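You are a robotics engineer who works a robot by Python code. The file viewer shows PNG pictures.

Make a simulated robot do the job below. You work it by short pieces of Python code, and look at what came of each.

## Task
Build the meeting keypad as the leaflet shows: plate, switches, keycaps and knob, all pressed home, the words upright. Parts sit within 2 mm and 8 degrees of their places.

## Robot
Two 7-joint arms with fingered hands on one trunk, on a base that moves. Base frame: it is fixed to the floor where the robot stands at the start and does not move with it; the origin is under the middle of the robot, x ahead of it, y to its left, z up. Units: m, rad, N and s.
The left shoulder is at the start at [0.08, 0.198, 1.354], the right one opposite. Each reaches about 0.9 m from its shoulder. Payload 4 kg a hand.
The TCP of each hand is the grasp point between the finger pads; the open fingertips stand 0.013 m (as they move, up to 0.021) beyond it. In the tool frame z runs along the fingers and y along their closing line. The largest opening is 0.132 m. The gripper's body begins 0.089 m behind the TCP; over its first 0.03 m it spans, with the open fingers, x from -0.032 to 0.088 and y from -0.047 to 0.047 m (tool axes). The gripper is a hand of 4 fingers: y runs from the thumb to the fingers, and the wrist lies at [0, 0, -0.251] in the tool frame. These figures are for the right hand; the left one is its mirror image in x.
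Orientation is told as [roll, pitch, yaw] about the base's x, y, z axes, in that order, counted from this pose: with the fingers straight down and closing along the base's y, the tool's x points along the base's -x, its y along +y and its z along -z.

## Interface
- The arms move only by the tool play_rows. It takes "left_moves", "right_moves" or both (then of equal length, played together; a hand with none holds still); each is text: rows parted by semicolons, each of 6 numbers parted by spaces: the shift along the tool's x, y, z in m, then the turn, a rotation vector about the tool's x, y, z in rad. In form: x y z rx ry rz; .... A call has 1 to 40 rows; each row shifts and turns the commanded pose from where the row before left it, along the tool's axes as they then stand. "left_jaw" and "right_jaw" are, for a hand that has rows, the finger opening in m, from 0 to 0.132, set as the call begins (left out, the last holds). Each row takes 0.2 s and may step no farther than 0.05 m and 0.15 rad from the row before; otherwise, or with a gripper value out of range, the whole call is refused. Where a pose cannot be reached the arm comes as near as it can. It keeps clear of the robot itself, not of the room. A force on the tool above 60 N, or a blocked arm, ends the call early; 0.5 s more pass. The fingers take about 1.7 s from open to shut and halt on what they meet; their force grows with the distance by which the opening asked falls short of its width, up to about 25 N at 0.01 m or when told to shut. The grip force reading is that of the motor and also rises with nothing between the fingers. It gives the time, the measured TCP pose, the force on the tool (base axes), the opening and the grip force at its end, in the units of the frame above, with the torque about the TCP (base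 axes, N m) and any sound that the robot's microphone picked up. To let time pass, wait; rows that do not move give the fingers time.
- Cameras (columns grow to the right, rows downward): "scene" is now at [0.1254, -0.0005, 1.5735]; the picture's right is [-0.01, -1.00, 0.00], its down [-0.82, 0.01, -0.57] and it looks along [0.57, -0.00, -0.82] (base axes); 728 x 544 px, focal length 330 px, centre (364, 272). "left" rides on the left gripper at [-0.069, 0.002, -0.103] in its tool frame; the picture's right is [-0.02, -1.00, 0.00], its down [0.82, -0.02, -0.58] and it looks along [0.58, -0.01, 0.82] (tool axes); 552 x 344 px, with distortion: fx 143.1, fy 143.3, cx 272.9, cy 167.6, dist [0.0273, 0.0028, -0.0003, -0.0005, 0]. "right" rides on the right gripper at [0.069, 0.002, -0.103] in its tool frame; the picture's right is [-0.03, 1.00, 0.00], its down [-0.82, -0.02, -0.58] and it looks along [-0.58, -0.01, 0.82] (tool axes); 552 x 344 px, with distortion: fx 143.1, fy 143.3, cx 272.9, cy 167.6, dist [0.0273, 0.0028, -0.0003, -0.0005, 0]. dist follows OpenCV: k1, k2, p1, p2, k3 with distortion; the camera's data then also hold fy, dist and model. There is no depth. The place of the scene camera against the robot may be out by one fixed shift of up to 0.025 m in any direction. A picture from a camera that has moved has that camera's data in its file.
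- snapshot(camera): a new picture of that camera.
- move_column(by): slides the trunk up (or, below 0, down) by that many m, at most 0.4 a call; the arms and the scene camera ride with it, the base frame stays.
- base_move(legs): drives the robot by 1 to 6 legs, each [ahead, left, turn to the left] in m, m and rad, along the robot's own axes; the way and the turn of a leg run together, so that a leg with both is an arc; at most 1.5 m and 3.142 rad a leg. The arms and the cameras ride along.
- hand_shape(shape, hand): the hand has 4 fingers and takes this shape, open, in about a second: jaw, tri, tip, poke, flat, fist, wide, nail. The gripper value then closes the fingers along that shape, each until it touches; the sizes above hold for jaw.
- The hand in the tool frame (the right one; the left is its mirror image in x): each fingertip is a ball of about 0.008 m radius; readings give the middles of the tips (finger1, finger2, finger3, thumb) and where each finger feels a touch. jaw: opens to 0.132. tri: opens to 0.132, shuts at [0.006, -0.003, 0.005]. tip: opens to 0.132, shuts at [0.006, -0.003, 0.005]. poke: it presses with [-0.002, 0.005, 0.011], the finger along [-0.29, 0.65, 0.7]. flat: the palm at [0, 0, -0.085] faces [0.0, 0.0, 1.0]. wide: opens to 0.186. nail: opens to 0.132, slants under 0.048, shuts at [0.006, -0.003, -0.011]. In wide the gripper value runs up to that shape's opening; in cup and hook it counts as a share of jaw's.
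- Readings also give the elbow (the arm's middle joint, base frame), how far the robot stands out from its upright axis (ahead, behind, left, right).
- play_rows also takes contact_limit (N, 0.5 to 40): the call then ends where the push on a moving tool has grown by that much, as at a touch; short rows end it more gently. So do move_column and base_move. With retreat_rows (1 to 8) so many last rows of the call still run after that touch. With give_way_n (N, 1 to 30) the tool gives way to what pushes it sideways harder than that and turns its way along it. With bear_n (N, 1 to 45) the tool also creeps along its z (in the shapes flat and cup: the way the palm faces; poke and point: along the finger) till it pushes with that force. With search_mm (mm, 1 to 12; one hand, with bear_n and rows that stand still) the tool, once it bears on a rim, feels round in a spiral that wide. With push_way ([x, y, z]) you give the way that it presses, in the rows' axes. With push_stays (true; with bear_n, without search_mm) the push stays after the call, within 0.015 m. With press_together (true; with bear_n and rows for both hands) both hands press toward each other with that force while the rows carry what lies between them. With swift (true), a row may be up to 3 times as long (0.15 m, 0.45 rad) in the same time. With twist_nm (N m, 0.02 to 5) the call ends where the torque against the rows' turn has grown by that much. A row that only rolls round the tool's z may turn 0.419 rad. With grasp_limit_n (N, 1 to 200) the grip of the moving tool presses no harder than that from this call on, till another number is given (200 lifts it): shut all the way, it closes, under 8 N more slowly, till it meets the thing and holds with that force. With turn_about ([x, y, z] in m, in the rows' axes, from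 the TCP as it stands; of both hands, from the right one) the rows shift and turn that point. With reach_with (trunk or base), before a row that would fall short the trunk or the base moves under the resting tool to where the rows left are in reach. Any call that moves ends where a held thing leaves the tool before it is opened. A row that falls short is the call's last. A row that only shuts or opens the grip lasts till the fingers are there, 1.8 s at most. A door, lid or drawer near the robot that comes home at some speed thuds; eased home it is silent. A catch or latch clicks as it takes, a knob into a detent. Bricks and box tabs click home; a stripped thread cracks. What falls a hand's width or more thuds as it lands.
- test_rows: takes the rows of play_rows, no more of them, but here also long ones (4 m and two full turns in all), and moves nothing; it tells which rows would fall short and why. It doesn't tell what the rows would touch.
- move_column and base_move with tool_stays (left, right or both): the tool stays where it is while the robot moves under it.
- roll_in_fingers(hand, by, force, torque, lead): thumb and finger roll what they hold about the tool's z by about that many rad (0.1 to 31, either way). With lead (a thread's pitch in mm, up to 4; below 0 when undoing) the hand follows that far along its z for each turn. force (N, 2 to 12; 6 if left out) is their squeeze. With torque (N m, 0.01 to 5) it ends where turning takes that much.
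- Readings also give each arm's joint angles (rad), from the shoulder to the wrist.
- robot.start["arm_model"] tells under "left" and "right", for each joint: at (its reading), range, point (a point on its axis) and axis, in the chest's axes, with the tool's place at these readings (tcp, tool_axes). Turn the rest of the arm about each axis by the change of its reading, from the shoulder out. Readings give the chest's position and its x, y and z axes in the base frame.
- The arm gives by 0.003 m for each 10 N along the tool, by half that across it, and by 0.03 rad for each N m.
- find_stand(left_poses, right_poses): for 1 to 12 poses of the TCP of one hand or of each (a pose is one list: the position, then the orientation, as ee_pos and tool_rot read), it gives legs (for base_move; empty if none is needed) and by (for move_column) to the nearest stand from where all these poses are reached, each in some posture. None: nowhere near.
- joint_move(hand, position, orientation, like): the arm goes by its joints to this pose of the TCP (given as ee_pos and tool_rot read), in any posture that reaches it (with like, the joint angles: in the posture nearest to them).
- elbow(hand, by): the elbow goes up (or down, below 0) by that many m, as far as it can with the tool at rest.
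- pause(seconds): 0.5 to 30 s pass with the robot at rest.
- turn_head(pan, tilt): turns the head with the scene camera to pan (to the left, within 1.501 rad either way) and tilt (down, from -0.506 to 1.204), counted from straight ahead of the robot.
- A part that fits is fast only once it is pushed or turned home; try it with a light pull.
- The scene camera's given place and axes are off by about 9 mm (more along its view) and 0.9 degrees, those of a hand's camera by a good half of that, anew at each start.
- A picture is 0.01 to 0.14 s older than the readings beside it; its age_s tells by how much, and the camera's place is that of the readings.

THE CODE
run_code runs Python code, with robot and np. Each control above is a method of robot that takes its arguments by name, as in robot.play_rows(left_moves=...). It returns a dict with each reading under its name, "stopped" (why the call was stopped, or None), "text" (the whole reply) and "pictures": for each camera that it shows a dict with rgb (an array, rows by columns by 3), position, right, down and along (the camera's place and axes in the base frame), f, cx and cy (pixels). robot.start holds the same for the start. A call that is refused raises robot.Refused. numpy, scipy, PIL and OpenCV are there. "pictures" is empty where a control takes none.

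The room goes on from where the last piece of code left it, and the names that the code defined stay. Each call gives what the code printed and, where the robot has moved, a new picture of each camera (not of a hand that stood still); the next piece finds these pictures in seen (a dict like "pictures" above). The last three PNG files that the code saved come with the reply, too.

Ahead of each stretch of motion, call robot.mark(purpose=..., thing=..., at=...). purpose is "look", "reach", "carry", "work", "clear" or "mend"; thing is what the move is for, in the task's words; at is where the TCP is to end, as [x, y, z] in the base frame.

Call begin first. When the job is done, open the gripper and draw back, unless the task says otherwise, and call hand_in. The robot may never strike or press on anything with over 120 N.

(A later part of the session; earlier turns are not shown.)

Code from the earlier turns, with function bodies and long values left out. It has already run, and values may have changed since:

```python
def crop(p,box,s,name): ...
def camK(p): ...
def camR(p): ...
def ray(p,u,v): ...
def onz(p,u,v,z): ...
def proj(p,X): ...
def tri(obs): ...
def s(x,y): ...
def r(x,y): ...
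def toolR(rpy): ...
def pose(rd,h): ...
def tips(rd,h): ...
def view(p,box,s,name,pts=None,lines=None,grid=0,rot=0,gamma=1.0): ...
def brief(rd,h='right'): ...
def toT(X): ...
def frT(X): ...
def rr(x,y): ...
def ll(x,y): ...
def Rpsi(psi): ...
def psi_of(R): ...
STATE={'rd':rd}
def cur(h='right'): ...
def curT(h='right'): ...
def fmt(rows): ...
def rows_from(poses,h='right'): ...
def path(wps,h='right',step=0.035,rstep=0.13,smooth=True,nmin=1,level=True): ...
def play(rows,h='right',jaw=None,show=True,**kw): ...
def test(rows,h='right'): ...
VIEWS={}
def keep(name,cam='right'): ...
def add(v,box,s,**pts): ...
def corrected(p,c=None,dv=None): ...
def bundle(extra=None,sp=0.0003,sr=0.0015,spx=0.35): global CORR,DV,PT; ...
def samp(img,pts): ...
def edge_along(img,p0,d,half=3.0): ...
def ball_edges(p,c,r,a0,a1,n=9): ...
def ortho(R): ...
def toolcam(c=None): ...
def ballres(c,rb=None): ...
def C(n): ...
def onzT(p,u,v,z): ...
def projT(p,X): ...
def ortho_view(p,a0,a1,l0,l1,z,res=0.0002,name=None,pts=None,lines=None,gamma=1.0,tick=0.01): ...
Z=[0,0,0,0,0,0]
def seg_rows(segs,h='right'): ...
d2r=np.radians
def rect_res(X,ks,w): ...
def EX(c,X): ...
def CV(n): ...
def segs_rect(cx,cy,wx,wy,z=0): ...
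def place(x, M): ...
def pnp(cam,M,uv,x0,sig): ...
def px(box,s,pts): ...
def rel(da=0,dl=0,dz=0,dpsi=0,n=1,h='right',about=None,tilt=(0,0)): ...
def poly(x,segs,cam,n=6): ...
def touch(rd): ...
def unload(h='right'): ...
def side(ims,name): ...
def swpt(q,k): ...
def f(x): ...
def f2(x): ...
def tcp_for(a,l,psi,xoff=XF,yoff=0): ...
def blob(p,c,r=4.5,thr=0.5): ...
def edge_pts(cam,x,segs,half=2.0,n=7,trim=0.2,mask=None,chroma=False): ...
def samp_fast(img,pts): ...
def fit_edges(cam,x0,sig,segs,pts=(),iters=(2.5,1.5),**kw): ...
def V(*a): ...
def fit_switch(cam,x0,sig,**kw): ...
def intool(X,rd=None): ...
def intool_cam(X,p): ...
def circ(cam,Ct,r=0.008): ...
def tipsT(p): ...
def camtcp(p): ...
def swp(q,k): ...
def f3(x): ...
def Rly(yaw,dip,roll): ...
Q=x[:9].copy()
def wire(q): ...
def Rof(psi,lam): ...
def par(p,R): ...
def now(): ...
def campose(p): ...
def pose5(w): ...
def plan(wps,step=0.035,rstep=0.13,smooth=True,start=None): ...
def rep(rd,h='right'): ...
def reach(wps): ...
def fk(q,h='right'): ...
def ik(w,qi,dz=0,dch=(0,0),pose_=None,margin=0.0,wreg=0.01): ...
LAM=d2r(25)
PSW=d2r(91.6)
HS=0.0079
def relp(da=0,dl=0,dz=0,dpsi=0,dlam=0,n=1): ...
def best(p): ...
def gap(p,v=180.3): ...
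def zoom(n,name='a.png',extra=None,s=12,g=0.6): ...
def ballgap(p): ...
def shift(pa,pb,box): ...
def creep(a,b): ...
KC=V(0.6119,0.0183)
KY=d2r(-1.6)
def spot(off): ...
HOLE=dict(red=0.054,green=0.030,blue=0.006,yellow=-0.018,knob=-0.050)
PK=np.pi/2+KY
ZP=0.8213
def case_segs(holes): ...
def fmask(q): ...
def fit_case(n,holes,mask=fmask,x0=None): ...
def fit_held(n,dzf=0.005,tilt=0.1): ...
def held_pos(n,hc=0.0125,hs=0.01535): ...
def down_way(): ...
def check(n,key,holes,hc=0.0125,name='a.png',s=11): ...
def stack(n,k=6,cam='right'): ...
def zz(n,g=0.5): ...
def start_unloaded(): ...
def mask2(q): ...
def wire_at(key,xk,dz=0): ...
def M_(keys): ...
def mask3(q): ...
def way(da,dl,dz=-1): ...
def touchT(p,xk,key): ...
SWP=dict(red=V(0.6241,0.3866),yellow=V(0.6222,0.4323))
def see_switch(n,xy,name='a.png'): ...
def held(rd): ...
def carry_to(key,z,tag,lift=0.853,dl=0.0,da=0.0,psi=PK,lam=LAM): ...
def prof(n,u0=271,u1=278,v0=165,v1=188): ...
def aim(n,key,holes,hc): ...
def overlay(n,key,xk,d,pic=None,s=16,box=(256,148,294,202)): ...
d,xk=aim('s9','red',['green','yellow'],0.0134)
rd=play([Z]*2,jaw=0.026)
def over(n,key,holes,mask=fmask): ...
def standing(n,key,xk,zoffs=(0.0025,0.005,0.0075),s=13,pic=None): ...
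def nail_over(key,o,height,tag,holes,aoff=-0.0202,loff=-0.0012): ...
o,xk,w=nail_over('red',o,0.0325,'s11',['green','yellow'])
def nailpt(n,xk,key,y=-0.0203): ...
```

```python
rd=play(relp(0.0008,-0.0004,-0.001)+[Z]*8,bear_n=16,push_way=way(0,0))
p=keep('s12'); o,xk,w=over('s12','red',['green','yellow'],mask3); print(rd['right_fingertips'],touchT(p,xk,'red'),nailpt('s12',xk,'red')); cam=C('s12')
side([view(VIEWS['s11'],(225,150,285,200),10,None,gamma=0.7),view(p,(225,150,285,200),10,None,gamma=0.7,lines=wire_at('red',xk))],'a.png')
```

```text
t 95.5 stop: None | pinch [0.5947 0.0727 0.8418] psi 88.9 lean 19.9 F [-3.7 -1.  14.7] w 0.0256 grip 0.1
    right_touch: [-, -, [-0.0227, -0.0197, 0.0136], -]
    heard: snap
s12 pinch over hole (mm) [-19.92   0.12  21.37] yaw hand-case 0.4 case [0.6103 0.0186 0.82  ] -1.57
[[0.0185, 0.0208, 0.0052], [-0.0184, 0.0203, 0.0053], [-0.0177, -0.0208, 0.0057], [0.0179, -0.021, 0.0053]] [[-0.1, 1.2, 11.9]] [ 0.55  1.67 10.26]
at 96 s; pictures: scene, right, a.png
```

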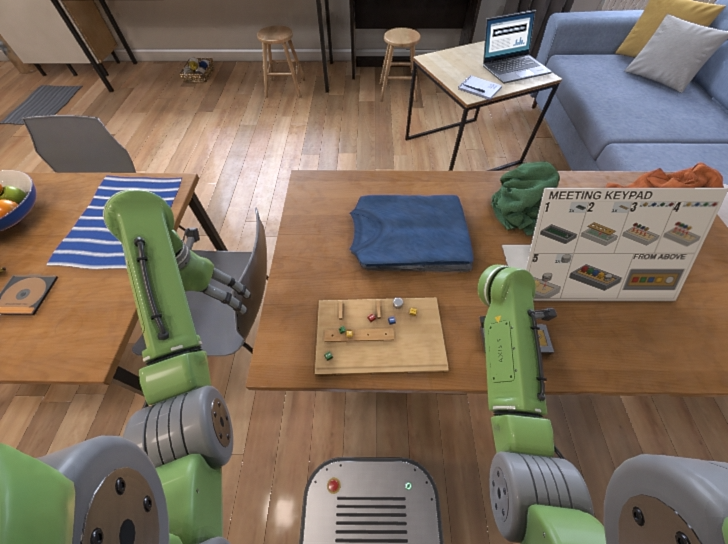

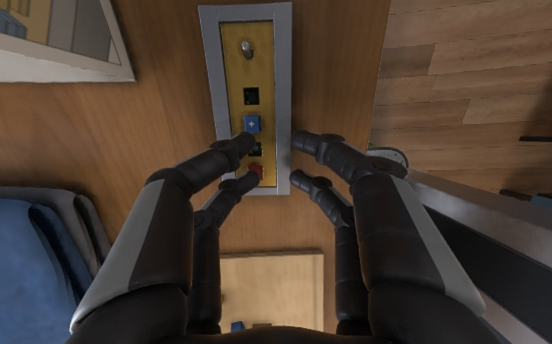

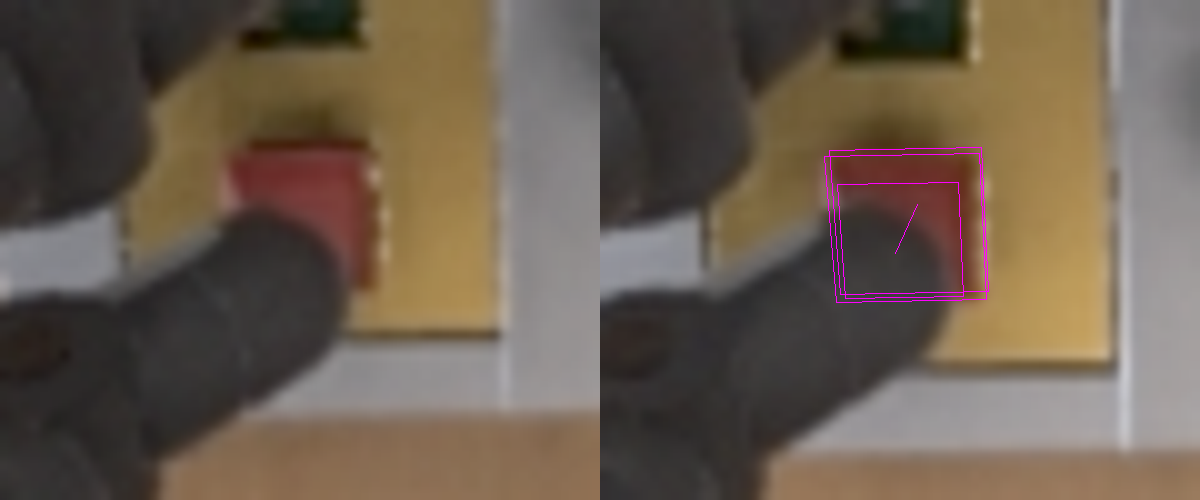

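```python
w=now()
rows=plan([(w[0],w[1]+0.002,0.856,w[3],w[4]),(0.60,0.12,0.86,w[3],d2r(22)),(0.622,0.395,0.858,PSW,LAM),(*SWP['yellow'],0.847,PSW,LAM),(*SWP['yellow'],0.838,PSW,LAM)],step=0.035,start=start_unloaded())
t=robot.test_rows(right_moves=fmt(rows)); print(t['text'].split('\n')[0])
if 'every row' in t['text']:
    robot.mark(purpose='reach',thing='yellow switch',at=pose5((*SWP['yellow'],0.825,PSW,LAM))[0].tolist())
    rd=play(rows+[Z])
    x,wc,wb=see_switch('y1',SWP['yellow'])
```

```text
every row is in reach
t 99.1 stop: None | pinch [0.6233 0.4322 0.8373] psi 91.4 lean 25.2 F [-0.3  0.1 -0.6] w 0.0263 grip 0.1
switch [0.6224 0.4324 0.8189] yaw 6.7 [1.2, -0.27, 0.32, -0.2] offset from pinch (mm) [-0.6   0.98] pinch z cam/best 0.8376 0.8375
at 99 s; pictures: scene, right, a.png
```

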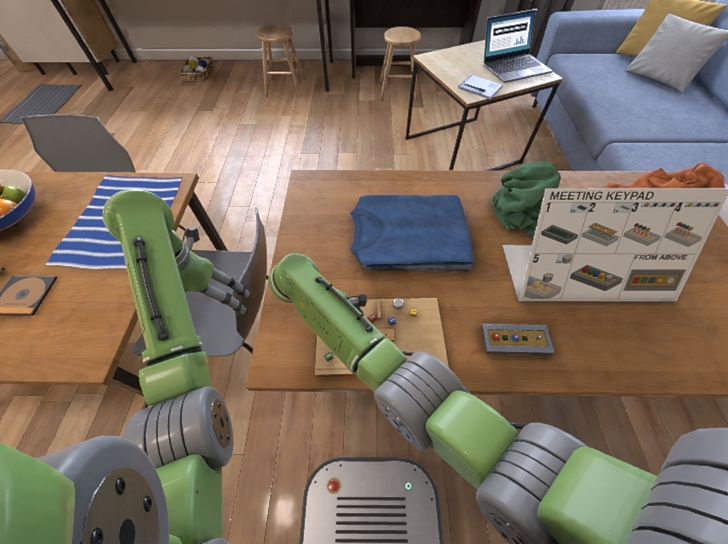

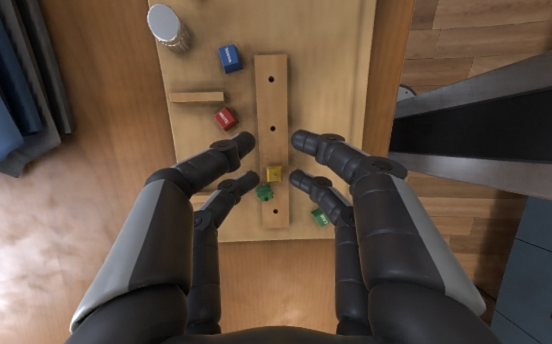

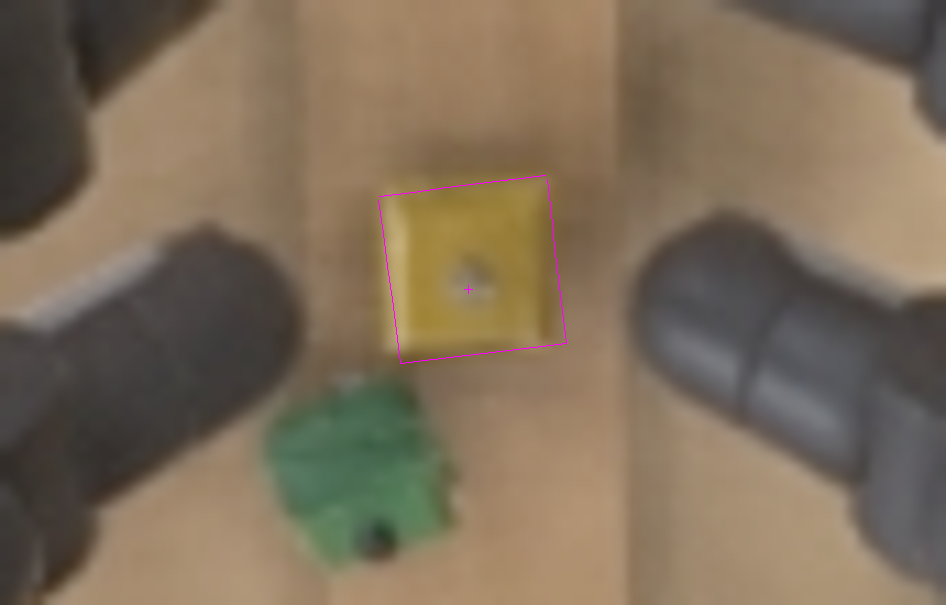

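```python
rd=play(relp(-0.0004,0.0003,0.8251-wb[2],d2r(0.2),n=3)+[Z])
x,wc,wb=see_switch('y2',SWP['yellow'],'b.png')
if 0.8243<wb[2]<0.8259 and np.abs(x[:2]-wc[:2]).max()<0.0014:
    rd=play([Z]*2,jaw=0.0,grasp_limit_n=1.5)
    keep('y3'); print(rd['right_fingertips'],best(VIEWS['y3']))
    side([zoom('y2',None,s=9),zoom('y3',None,s=9)],'a.png')
```

```text
t 100.0 stop: None | pinch [0.6229 0.4321 0.8244] psi 91.4 lean 25.2 F [0.2 1.1 0.5] w 0.0263 grip 0.1
switch [0.6227 0.4313 0.8189] yaw 3.0 [-0.45, 0.16, -0.29, 0.12] offset from pinch (mm) [1.06 0.04] pinch z cam/best 0.8244 0.8244
t 101.6 stop: None | pinch [0.6218 0.4313 0.8265] psi 91.4 lean 25.2 F [-1.   0.1  0.8] w 0.0025 grip 1.6
    right_touch: [-, [-0.0208, 0.0084, 0.0091], [-0.0203, -0.0072, 0.0093], -]
[[0.018, 0.0078, 0.0051], [-0.0174, 0.0128, 0.0063], [-0.0183, -0.0134, 0.0041], [0.0179, -0.007, 0.0045]] [0.6225 0.431  0.8263 1.5955 0.4385]
at 102 s; pictures: scene, right, b.png, a.png
```

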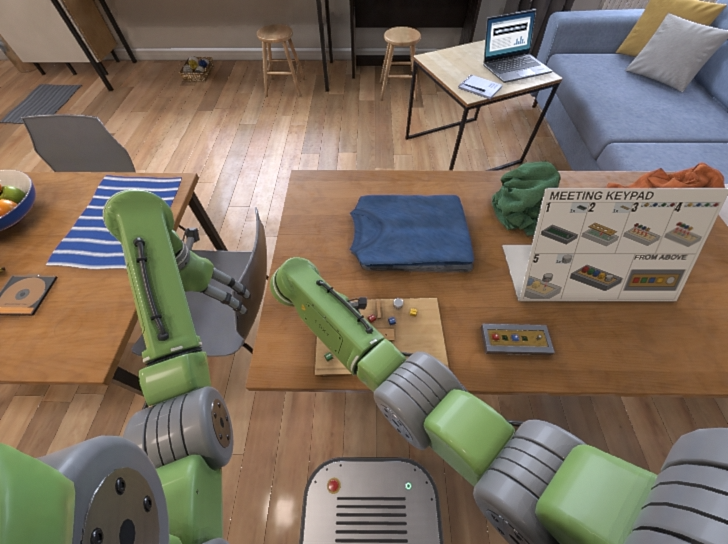

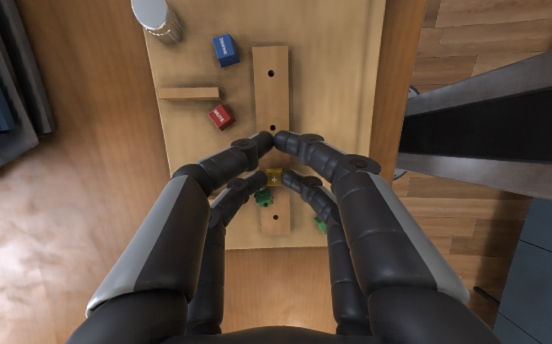

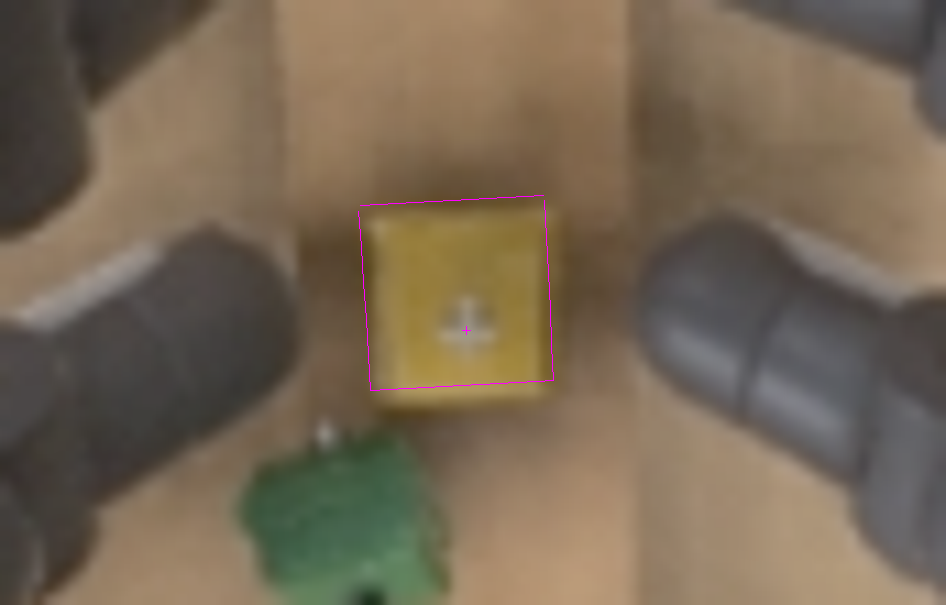

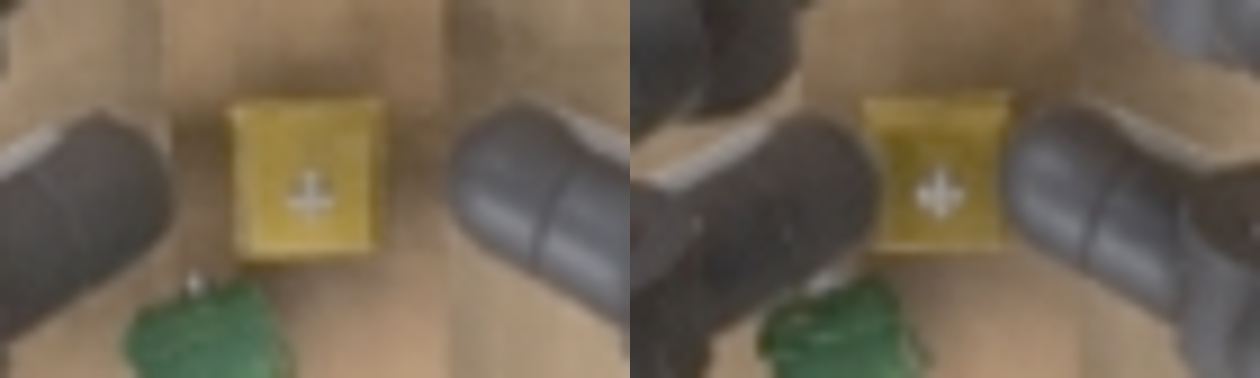

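```python
robot.mark(purpose='carry',thing='yellow switch',at=pose5((*spot(HOLE['yellow']),0.836,PK,LAM))[0].tolist())
rd=play(relp(dz=0.004,n=2)); keep('y4'); creep('y3','y4')
sh=shift(VIEWS['y3'],VIEWS['y4'],(269,172,280,183))
if held(rd) and abs(sh).max()<0.7:
    rd=carry_to('yellow',0.841,'y5',lift=0.858,dl=0.0003); creep('y4','y5')
    d,xk=aim('y5','yellow',['green'],0.0132); stack('y5',4)
    side(overlay('y5','yellow',xk,d,'y5s',s=13),'a.png')
    side([zz('y2',0.6),zz('y4',0.6),zz('y5s',0.5)],'b.png')
```

```text
t 102.4 stop: None | pinch [0.6224 0.4313 0.8291] psi 91.4 lean 25.2 F [-0.9 -0.2  0.1] w 0.0027 grip 1.2
    right_touch: [-, [-0.02, 0.0071, 0.0087], [-0.0204, -0.0083, 0.0091], -]
left finger [ 0.06 -0.01] right finger [-0.19 -0.09] switch [-0.12  0.05]
t 107.3 stop: None | pinch [0.6118 0.0013 0.8399] psi 88.6 lean 24.9 F [-0.6  0.9  0. ] w 0.0027 grip 1.7
    right_touch: [-, [-0.0202, 0.0068, 0.0092], [-0.0197, -0.0081, 0.0083], -]
left finger [-0.76 -0.81] right finger [-0.16  0.39] switch [ 0.07 -0.01]
y5 pinch over hole (mm) [ 0.03  1.01 19.24] yaw hand-case -0.0 case [0.6111 0.0185 0.8215] -1.50
   stem [273.94 179.21] switch foot over hole (mm) [0.37 1.65 6.04]
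differences [np.float64(1.61), np.float64(1.84), np.float64(10.04)]
at 107 s; pictures: scene, right, a.png, b.png
```

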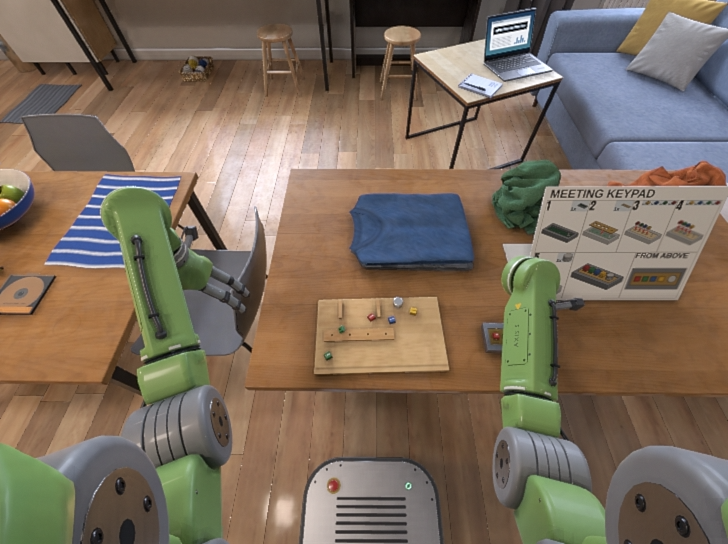

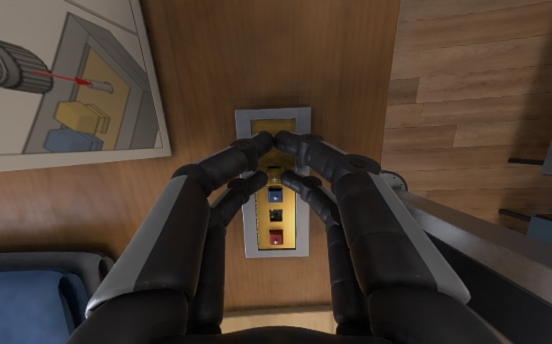

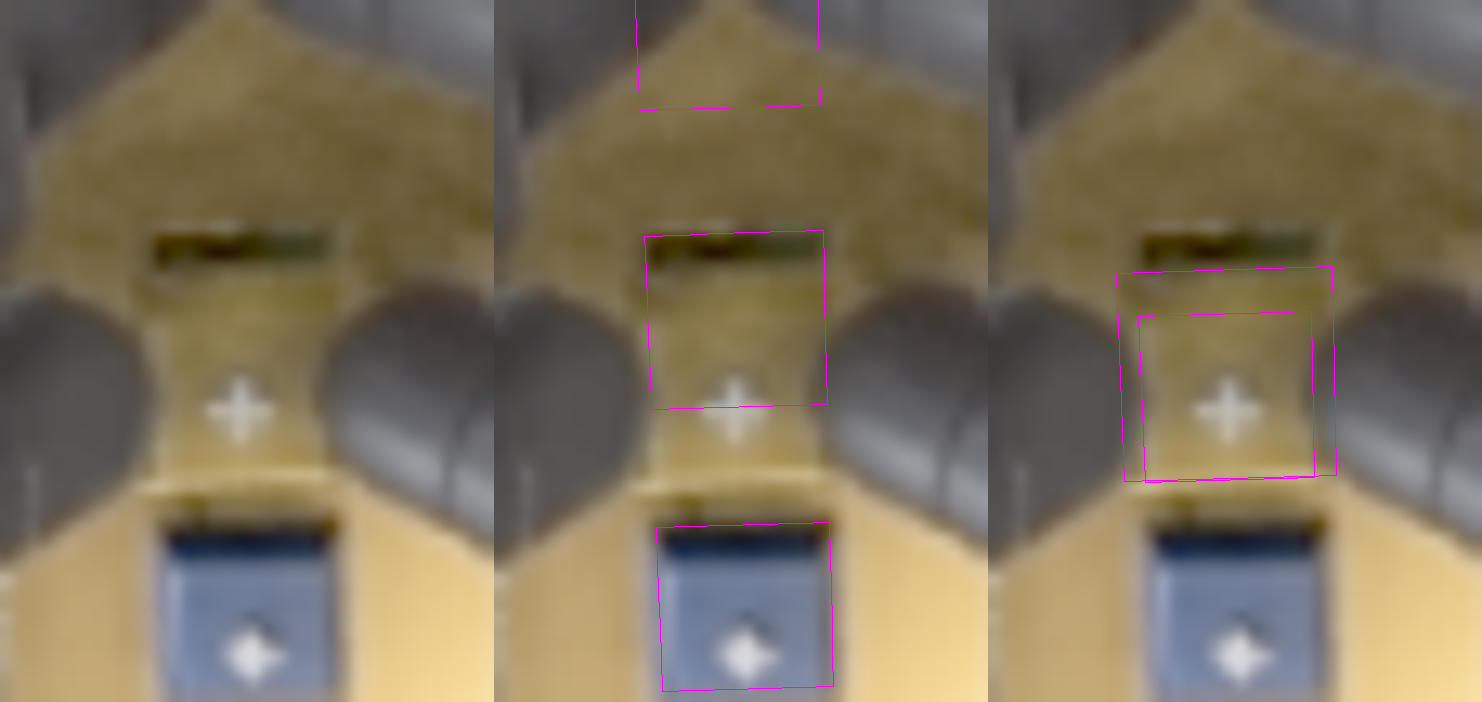

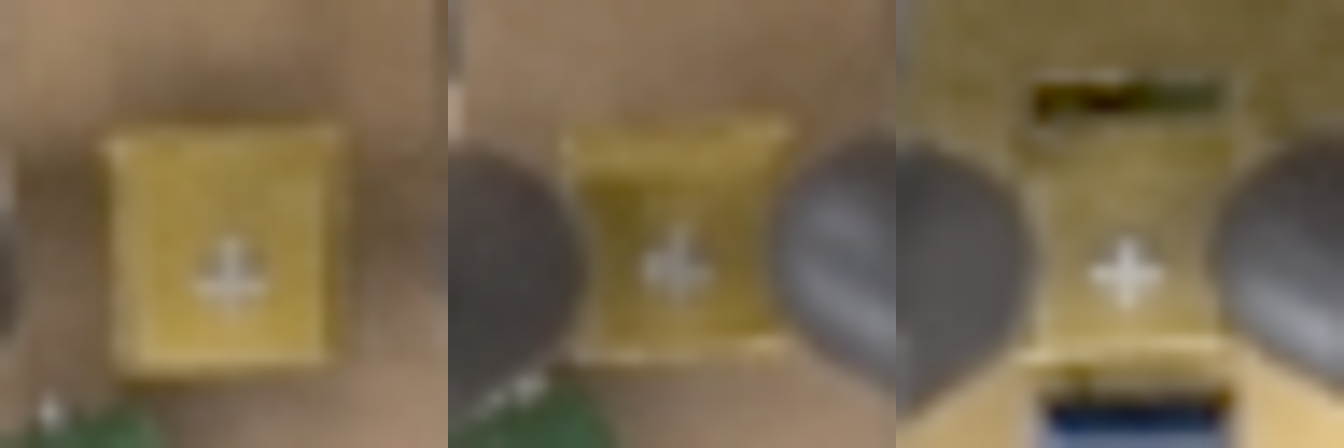

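```python
rd=play(relp(-0.00037,-0.0018,-0.0028,d2r(-1.8),n=2)+[Z]*2); keep('y6'); d,xk=aim('y6','yellow',['green'],0.0132)
side(overlay('y6','yellow',xk,d,s=13),'a.png')
```

```text
t 108.2 stop: None | pinch [0.6097 0.001  0.8388] psi 87.0 lean 24.9 F [ 1.  -0.5  0.1] w 0.0027 grip 1.2
    right_touch: [-, [-0.0199, 0.0072, 0.0087], [-0.0195, -0.0083, 0.0091], -]
y6 pinch over hole (mm) [-0.83 -0.19 16.84] yaw hand-case -1.5 case [0.6114 0.0176 0.8219] -1.58
   stem [273.91 179.18] switch foot over hole (mm) [-0.45  0.43  3.64]
at 108 s; pictures: scene, a.png
```

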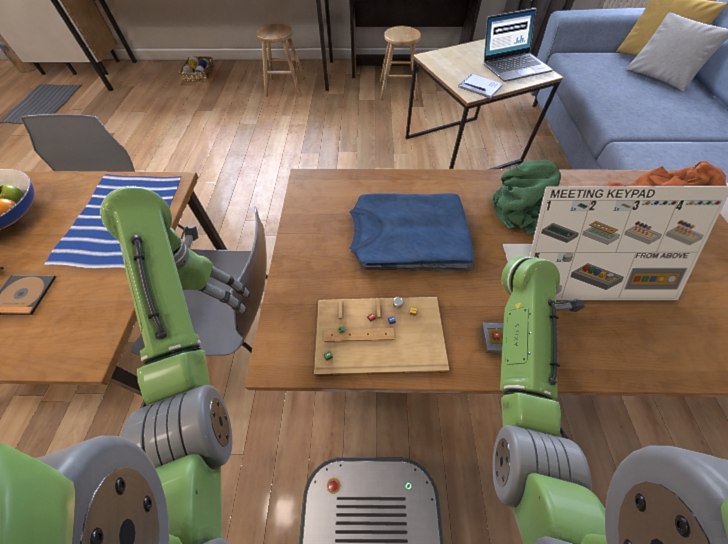

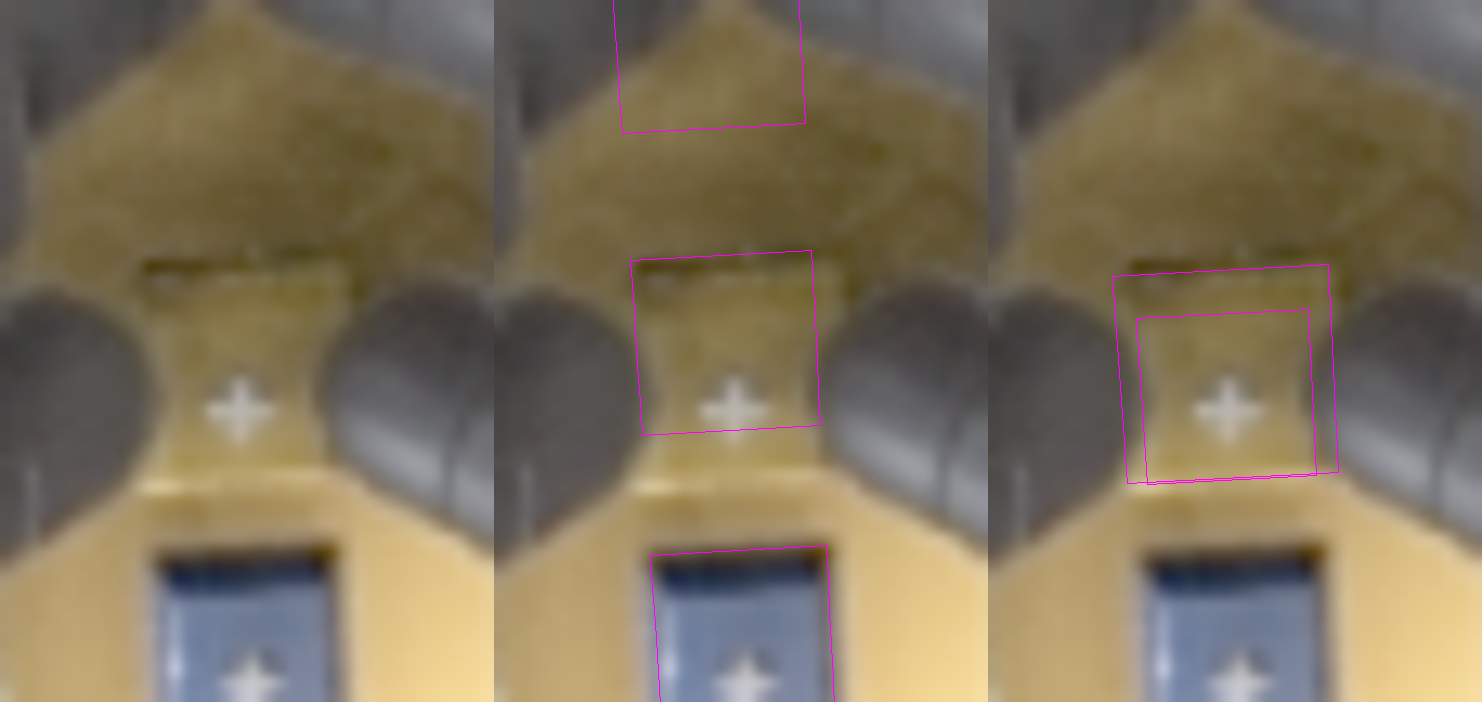

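```python
import inspect
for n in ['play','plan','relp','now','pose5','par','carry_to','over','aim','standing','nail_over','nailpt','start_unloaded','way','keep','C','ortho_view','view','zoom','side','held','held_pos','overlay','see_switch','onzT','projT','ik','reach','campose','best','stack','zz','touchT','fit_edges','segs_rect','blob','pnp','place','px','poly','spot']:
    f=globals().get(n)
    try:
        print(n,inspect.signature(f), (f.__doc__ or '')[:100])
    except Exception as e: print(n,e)
print(now())
print(list(VIEWS.keys()))
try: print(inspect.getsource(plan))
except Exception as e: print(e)
```

```text
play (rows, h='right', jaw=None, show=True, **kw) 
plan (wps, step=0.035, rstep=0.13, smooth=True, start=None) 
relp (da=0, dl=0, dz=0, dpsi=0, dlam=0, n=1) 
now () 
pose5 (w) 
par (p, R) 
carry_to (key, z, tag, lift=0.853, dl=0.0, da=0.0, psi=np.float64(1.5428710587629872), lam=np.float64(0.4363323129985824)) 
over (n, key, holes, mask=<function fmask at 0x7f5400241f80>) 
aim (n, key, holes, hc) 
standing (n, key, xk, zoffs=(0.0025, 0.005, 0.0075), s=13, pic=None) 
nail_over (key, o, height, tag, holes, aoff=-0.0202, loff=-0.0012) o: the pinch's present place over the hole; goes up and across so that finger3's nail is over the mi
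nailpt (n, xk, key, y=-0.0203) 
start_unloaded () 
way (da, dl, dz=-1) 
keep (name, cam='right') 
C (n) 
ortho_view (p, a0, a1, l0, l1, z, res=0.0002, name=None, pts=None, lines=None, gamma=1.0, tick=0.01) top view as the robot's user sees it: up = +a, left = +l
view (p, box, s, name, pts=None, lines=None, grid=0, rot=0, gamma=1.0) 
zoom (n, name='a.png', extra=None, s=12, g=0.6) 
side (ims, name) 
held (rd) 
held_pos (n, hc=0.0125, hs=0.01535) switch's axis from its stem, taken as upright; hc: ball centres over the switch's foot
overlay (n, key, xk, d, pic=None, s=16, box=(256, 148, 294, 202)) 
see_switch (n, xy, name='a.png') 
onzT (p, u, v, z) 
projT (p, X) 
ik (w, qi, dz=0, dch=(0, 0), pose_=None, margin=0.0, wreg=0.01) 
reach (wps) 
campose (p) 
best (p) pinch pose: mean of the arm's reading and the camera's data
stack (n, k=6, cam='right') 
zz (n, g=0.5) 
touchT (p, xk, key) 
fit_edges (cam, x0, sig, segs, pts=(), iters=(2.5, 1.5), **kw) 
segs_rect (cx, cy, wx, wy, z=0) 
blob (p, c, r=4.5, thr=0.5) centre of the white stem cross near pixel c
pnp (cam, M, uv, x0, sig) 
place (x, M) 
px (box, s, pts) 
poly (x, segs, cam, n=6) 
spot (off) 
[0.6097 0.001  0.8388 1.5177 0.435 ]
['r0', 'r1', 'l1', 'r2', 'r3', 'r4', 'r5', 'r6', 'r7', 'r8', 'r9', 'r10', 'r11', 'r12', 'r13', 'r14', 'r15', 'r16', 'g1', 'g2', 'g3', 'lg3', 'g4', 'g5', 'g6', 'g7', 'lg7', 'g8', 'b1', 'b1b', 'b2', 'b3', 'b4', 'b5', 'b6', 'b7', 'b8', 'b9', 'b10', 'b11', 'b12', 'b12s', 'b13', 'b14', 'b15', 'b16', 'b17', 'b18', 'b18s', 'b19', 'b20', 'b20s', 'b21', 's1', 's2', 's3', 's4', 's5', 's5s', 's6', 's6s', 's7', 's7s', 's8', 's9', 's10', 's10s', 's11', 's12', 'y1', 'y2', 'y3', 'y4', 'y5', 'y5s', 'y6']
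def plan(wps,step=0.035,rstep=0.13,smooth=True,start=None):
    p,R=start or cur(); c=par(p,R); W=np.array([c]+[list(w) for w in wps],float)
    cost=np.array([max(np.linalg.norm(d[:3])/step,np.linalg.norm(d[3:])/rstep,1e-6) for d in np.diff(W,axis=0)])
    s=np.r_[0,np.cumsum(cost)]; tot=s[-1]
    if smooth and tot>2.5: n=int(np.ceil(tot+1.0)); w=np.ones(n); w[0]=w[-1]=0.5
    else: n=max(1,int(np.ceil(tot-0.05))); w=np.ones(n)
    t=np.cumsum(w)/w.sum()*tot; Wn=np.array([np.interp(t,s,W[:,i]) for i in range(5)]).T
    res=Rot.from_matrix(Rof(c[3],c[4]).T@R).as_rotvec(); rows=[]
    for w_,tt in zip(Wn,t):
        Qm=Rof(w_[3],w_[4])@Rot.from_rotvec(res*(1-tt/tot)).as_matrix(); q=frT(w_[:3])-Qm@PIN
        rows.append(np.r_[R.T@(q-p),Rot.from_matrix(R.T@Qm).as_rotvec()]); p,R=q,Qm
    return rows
at 108 s; pictures: none, as the robot has not moved
```

```python
w=now(); robot.mark(purpose='carry',thing='yellow switch',at=pose5([w[0]+0.0004,w[1]-0.0005,w[2]-0.0028,w[3],w[4]])[0].tolist())
rd=play(relp(0.0004,-0.0005,-0.0028,n=2)+[Z,Z]); keep('y7')
d,xk=aim('y7','yellow',['green'],0.0132)
side(overlay('y7','yellow',xk,d),'a.png')
```

```text
t 109.1 stop: None | pinch [ 0.6108 -0.0005  0.8354] psi 86.9 lean 24.9 F [-1.1 -0.8  0.8] w 0.0027 grip 1.7
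    right_touch: [-, [-0.0202, 0.0075, 0.009], [-0.0206, -0.0084, 0.0095], -]
y7 pinch over hole (mm) [-0.25 -0.55 14.76] yaw hand-case -1.5 case [0.6126 0.0176 0.8205] -1.61
   stem [274.16 179.28] switch foot over hole (mm) [-0.08  0.16  1.56]
at 109 s; pictures: scene, a.png
```

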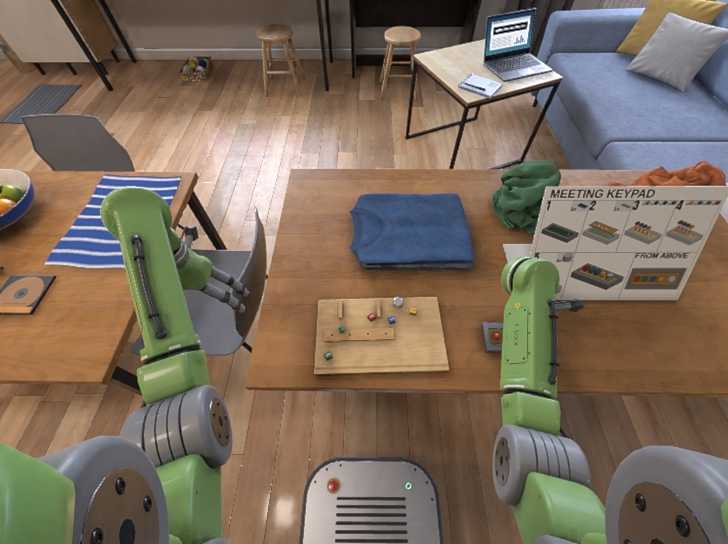

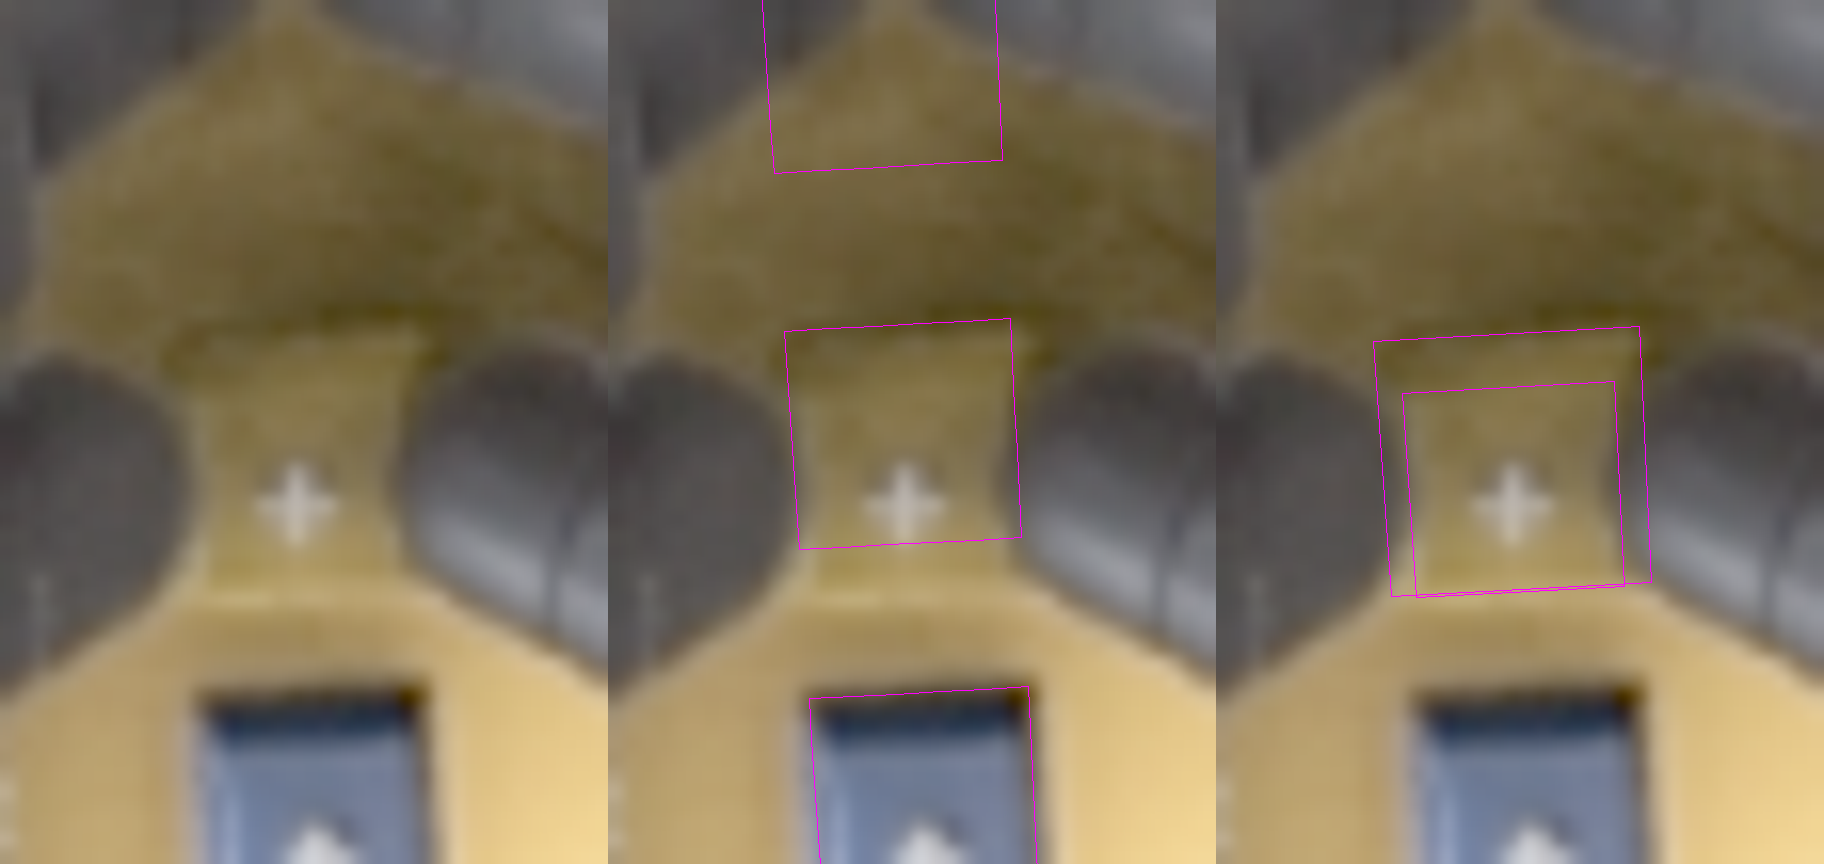

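```python
print(STATE['rd'].get('right_mean force'))
w=now(); robot.mark(purpose='clear',thing='yellow switch',at=pose5([w[0],w[1],w[2]-0.0005,w[3],w[4]])[0].tolist())
rd=play(relp(0,0,-0.0005)+[Z,Z],jaw=0.026); keep('y8')
o,xk,w=over('y8','yellow',['green'],mask3)
side(standing('y8','yellow',xk),'a.png')
```

```text
[-0.12, 0.08, 1.14]
t 110.5 stop: None | pinch [ 0.6109 -0.0002  0.8347] psi 87.0 lean 24.9 F [ 0.2  0.5 -0.8] w 0.0264 grip 0.0
y8 pinch over hole (mm) [-0.16 -1.43 13.26] yaw hand-case -1.5 case [0.6117 0.0164 0.8209] -1.63
flange top 2.5 over plate: stem off (mm) [-0.4   1.53]
flange top 5.0 over plate: stem off (mm) [-0.44  0.83]
flange top 7.5 over plate: stem off (mm) [-0.47  0.14]
at 111 s; pictures: scene, right, a.png
```

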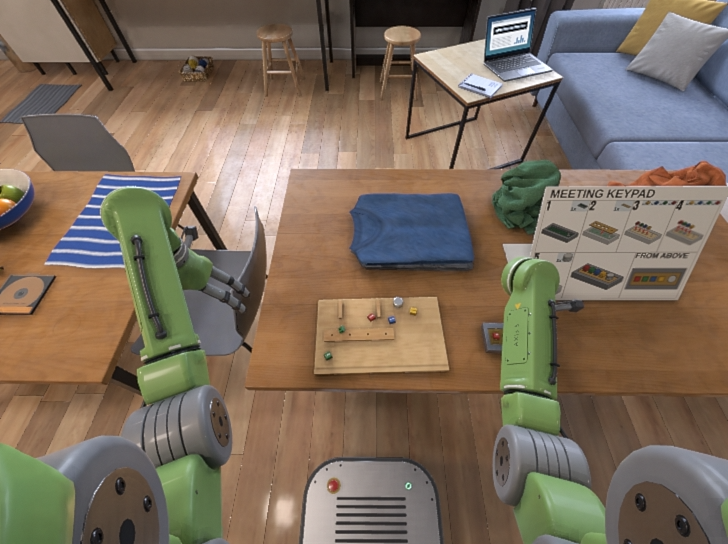

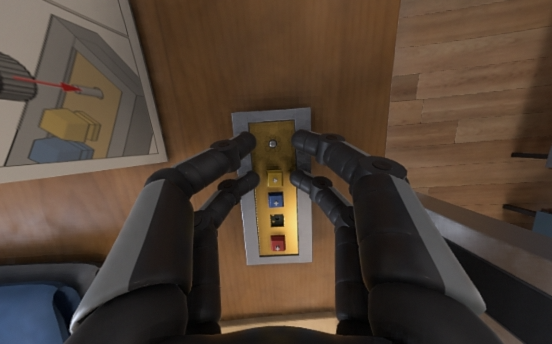

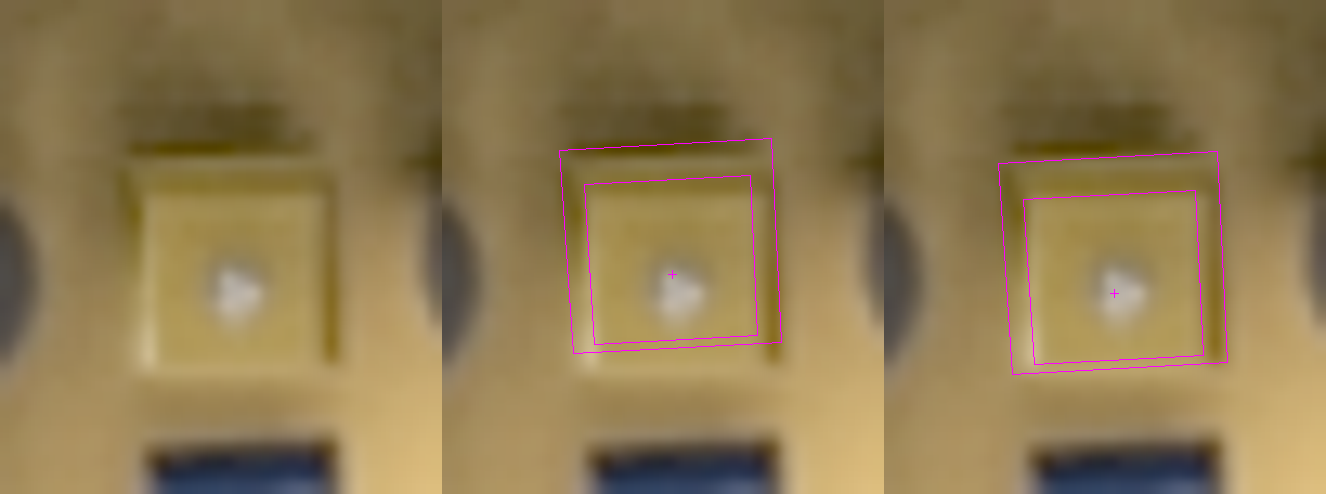

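```python
o=V(-0.0002,-0.0009,0.0137); w=now()
robot.mark(purpose='reach',thing='yellow switch',at=pose5([w[0]-0.020,w[1]-0.001,w[2]+0.019,w[3],w[4]])[0].tolist())
o,xk,w=nail_over('yellow',o,0.0325,'y9',['green'])
print('nail',nailpt('y9',xk,'yellow'))
side(standing('y9','yellow',xk),'a.png')
```

```text
t 112.2 stop: None | pinch [ 0.5903 -0.0007  0.8529] psi 87.0 lean 24.9 F [-0.7 -0.6 -0.8] w 0.0264 grip 0.1
y9 pinch over hole (mm) [-20.44  -1.37  32.14] yaw hand-case -1.6 case [0.6118 0.0178 0.8211] -1.51
nail [-0.18 -1.51 20.57]
flange top 2.5 over plate: stem off (mm) [-3.51 -2.33]
flange top 5.0 over plate: stem off (mm) [-3.83 -2.87]
flange top 7.5 over plate: stem off (mm) [-4.15 -3.41]
at 112 s; pictures: scene, right, a.png
```

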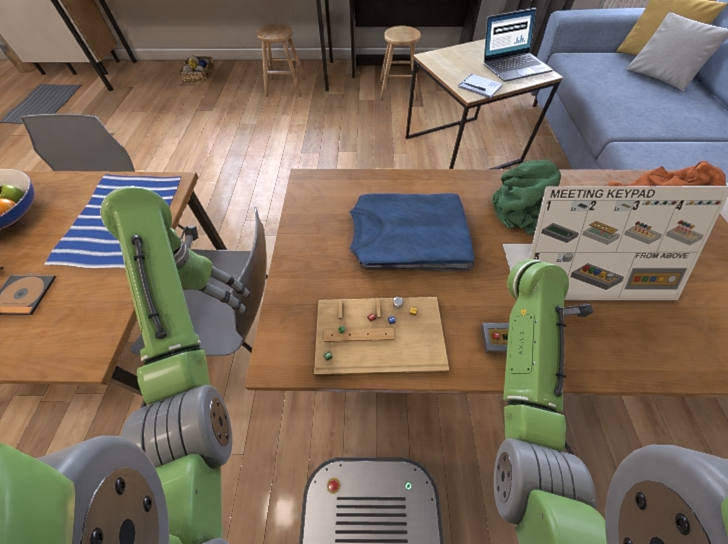

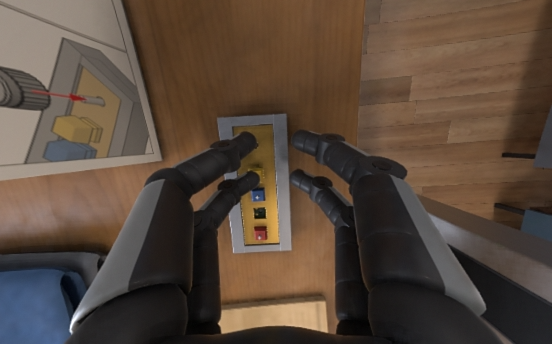

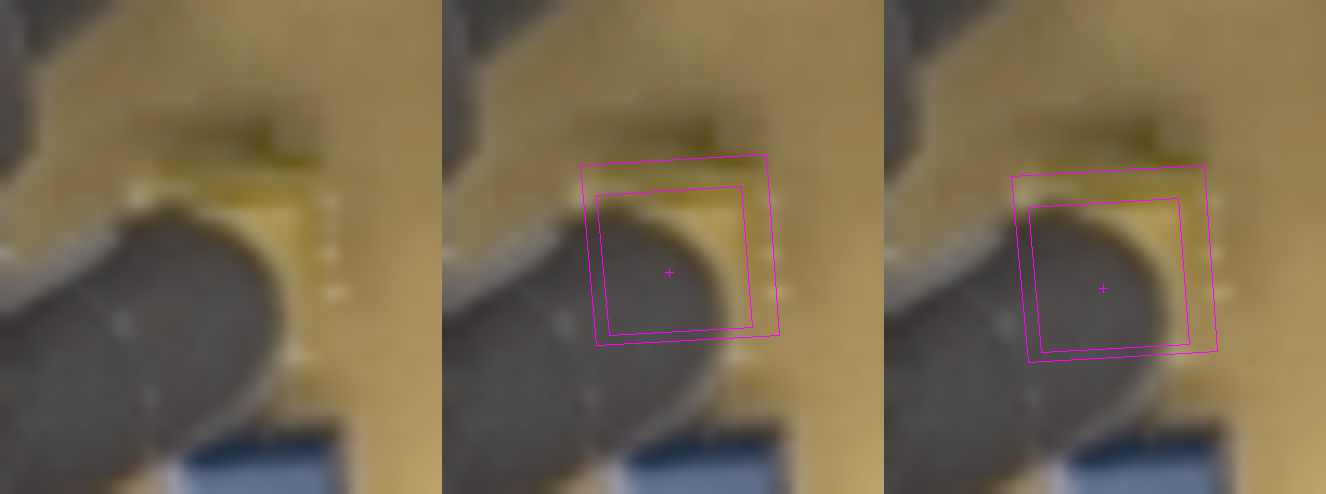

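```python
w=now(); robot.mark(purpose='work',thing='yellow switch',at=pose5([w[0],w[1]+0.002,w[2]-0.013,w[3],w[4]])[0].tolist())
rd=play(relp(0.0001,0.0021,0)+[Z]*8,bear_n=16,push_way=way(0,0)); keep('y10')
o,xk,w=over('y10','yellow',['green'],mask3); print('nail',nailpt('y10',xk,'yellow'))
side(standing('y10','yellow',xk),'a.png')
```

```text
t 114.5 stop: None | pinch [0.5941 0.0001 0.835 ] psi 86.5 lean 24.6 F [-0.4  0.1  1.7] w 0.0263 grip 0.0
    right_touch: [-, -, [-0.0232, -0.0323, 0.018], -]
    heard: snap
y10 pinch over hole (mm) [-18.34   0.75  13.56] yaw hand-case -2.0 case [0.6117 0.018  0.8216] -1.52
nail [1.96 0.48 2.05]
flange top 2.5 over plate: stem off (mm) [1.51 0.22]
flange top 5.0 over plate: stem off (mm) [ 1.07 -0.42]
flange top 7.5 over plate: stem off (mm) [ 0.63 -1.05]
at 114 s; pictures: scene, right, a.png
```

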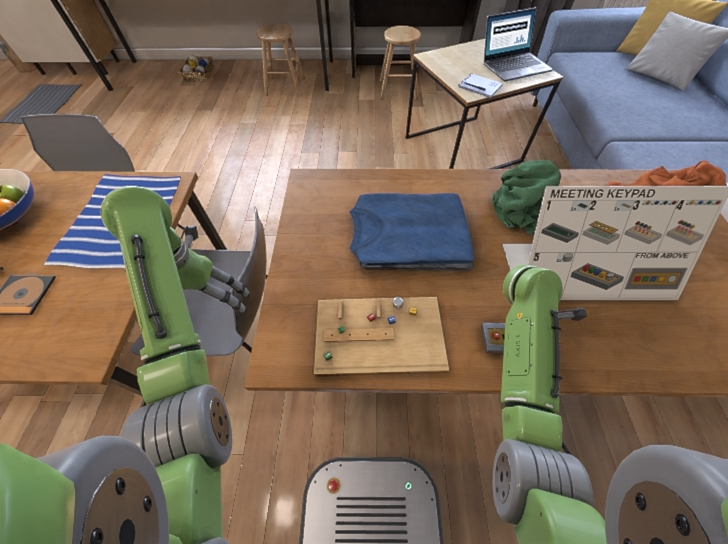

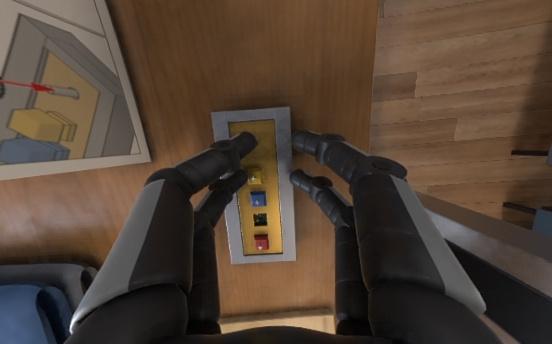

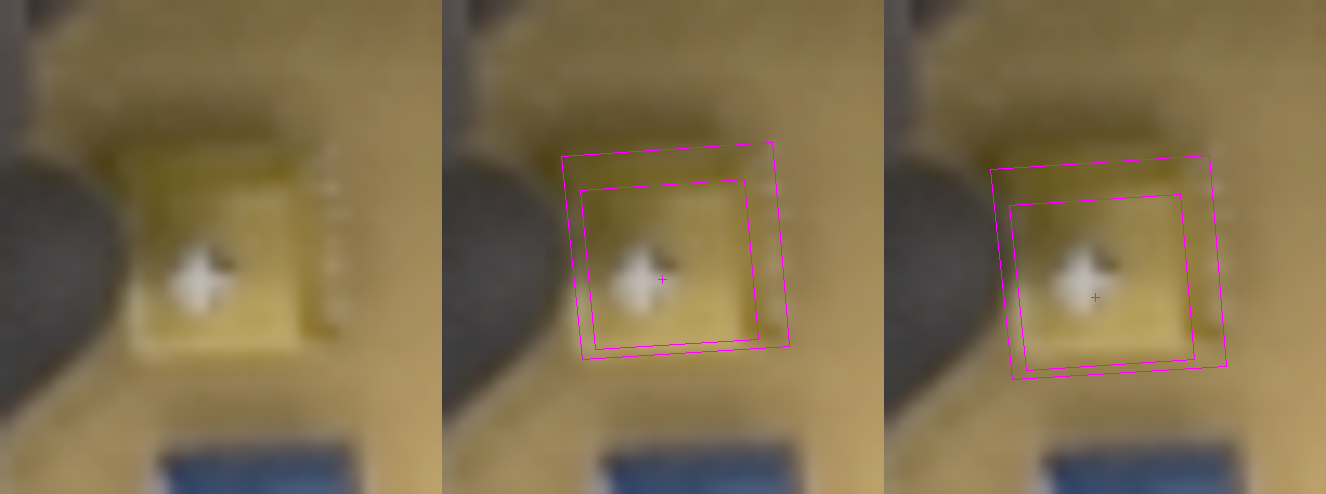

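```python
print(STATE['rd']['right_fingertips'],STATE['rd'].get('right_mean force')); print(STATE['rd']['text'][:600])
stack('y10',4)
cam=C('y10'); 
side([view(VIEWS['y10s'],(215,110,305,270),6,None,gamma=0.6,lines=poly(xk,case_segs(['red','green','blue','yellow']),cam)),view(VIEWS['y10s'],(215,110,305,270),6,None,gamma=0.6)],'a.png')
for k in ['red','blue','yellow']:
    t=place(xk,V(0,HOLE[k],0))[0]; c=blob(cam,projT(cam,t+[0,0,0.0104])[0]); print(k,np.round((onzT(cam,*c,t[2]+0.0104)-t)*1000,2))
```

```text
[[0.0181, 0.0208, 0.0056], [-0.0184, 0.0211, 0.0045], [-0.0179, -0.0315, 0.0095], [0.0183, -0.021, 0.0049]] [-0.09, 1.31, 10.4]
time: 114.5
left_ee_pos: [0.7977, 0.5169, 0.9909]
left_tool_rot: [0.004, 0.002, -0.284]
left_force: [0.3, -0.2, -0.5]
left_mean force: [-0.08, -0.08, 0.12]
left_wrist_torque: [0.02, -0.02, -0.01]
left_width: 0.1318
left_finger_force: 0.1
left_shape: jaw
left_fingertips: [[-0.018, 0.0742, 0.0048], [0.0179, 0.0742, 0.0052], [0.0176, -0.074, 0.0049], [-0.0183, -0.0749, 0.0043]]
left_joint angles: [0.374, -0.372, 1.442, 0.923, 1.101, -2.644, 2.299]
left_elbow: [0.5057, 0.4928, 1.1533]
right_ee_pos: [0.5662, -0.1775, 0.847]
right_tool_rot: [-0.001, 0.43, 1.229]
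right_force: [-0.4, 0.2, 1.7]
right_m
differences [np.float64(9.7), np.float64(0.82), np.float64(0.91)]
red [ 1.14  0.29 10.4 ]
blue [ 0.11  0.16 10.4 ]
yellow [ 1.51  0.22 10.4 ]
at 114 s; pictures: a.png
```

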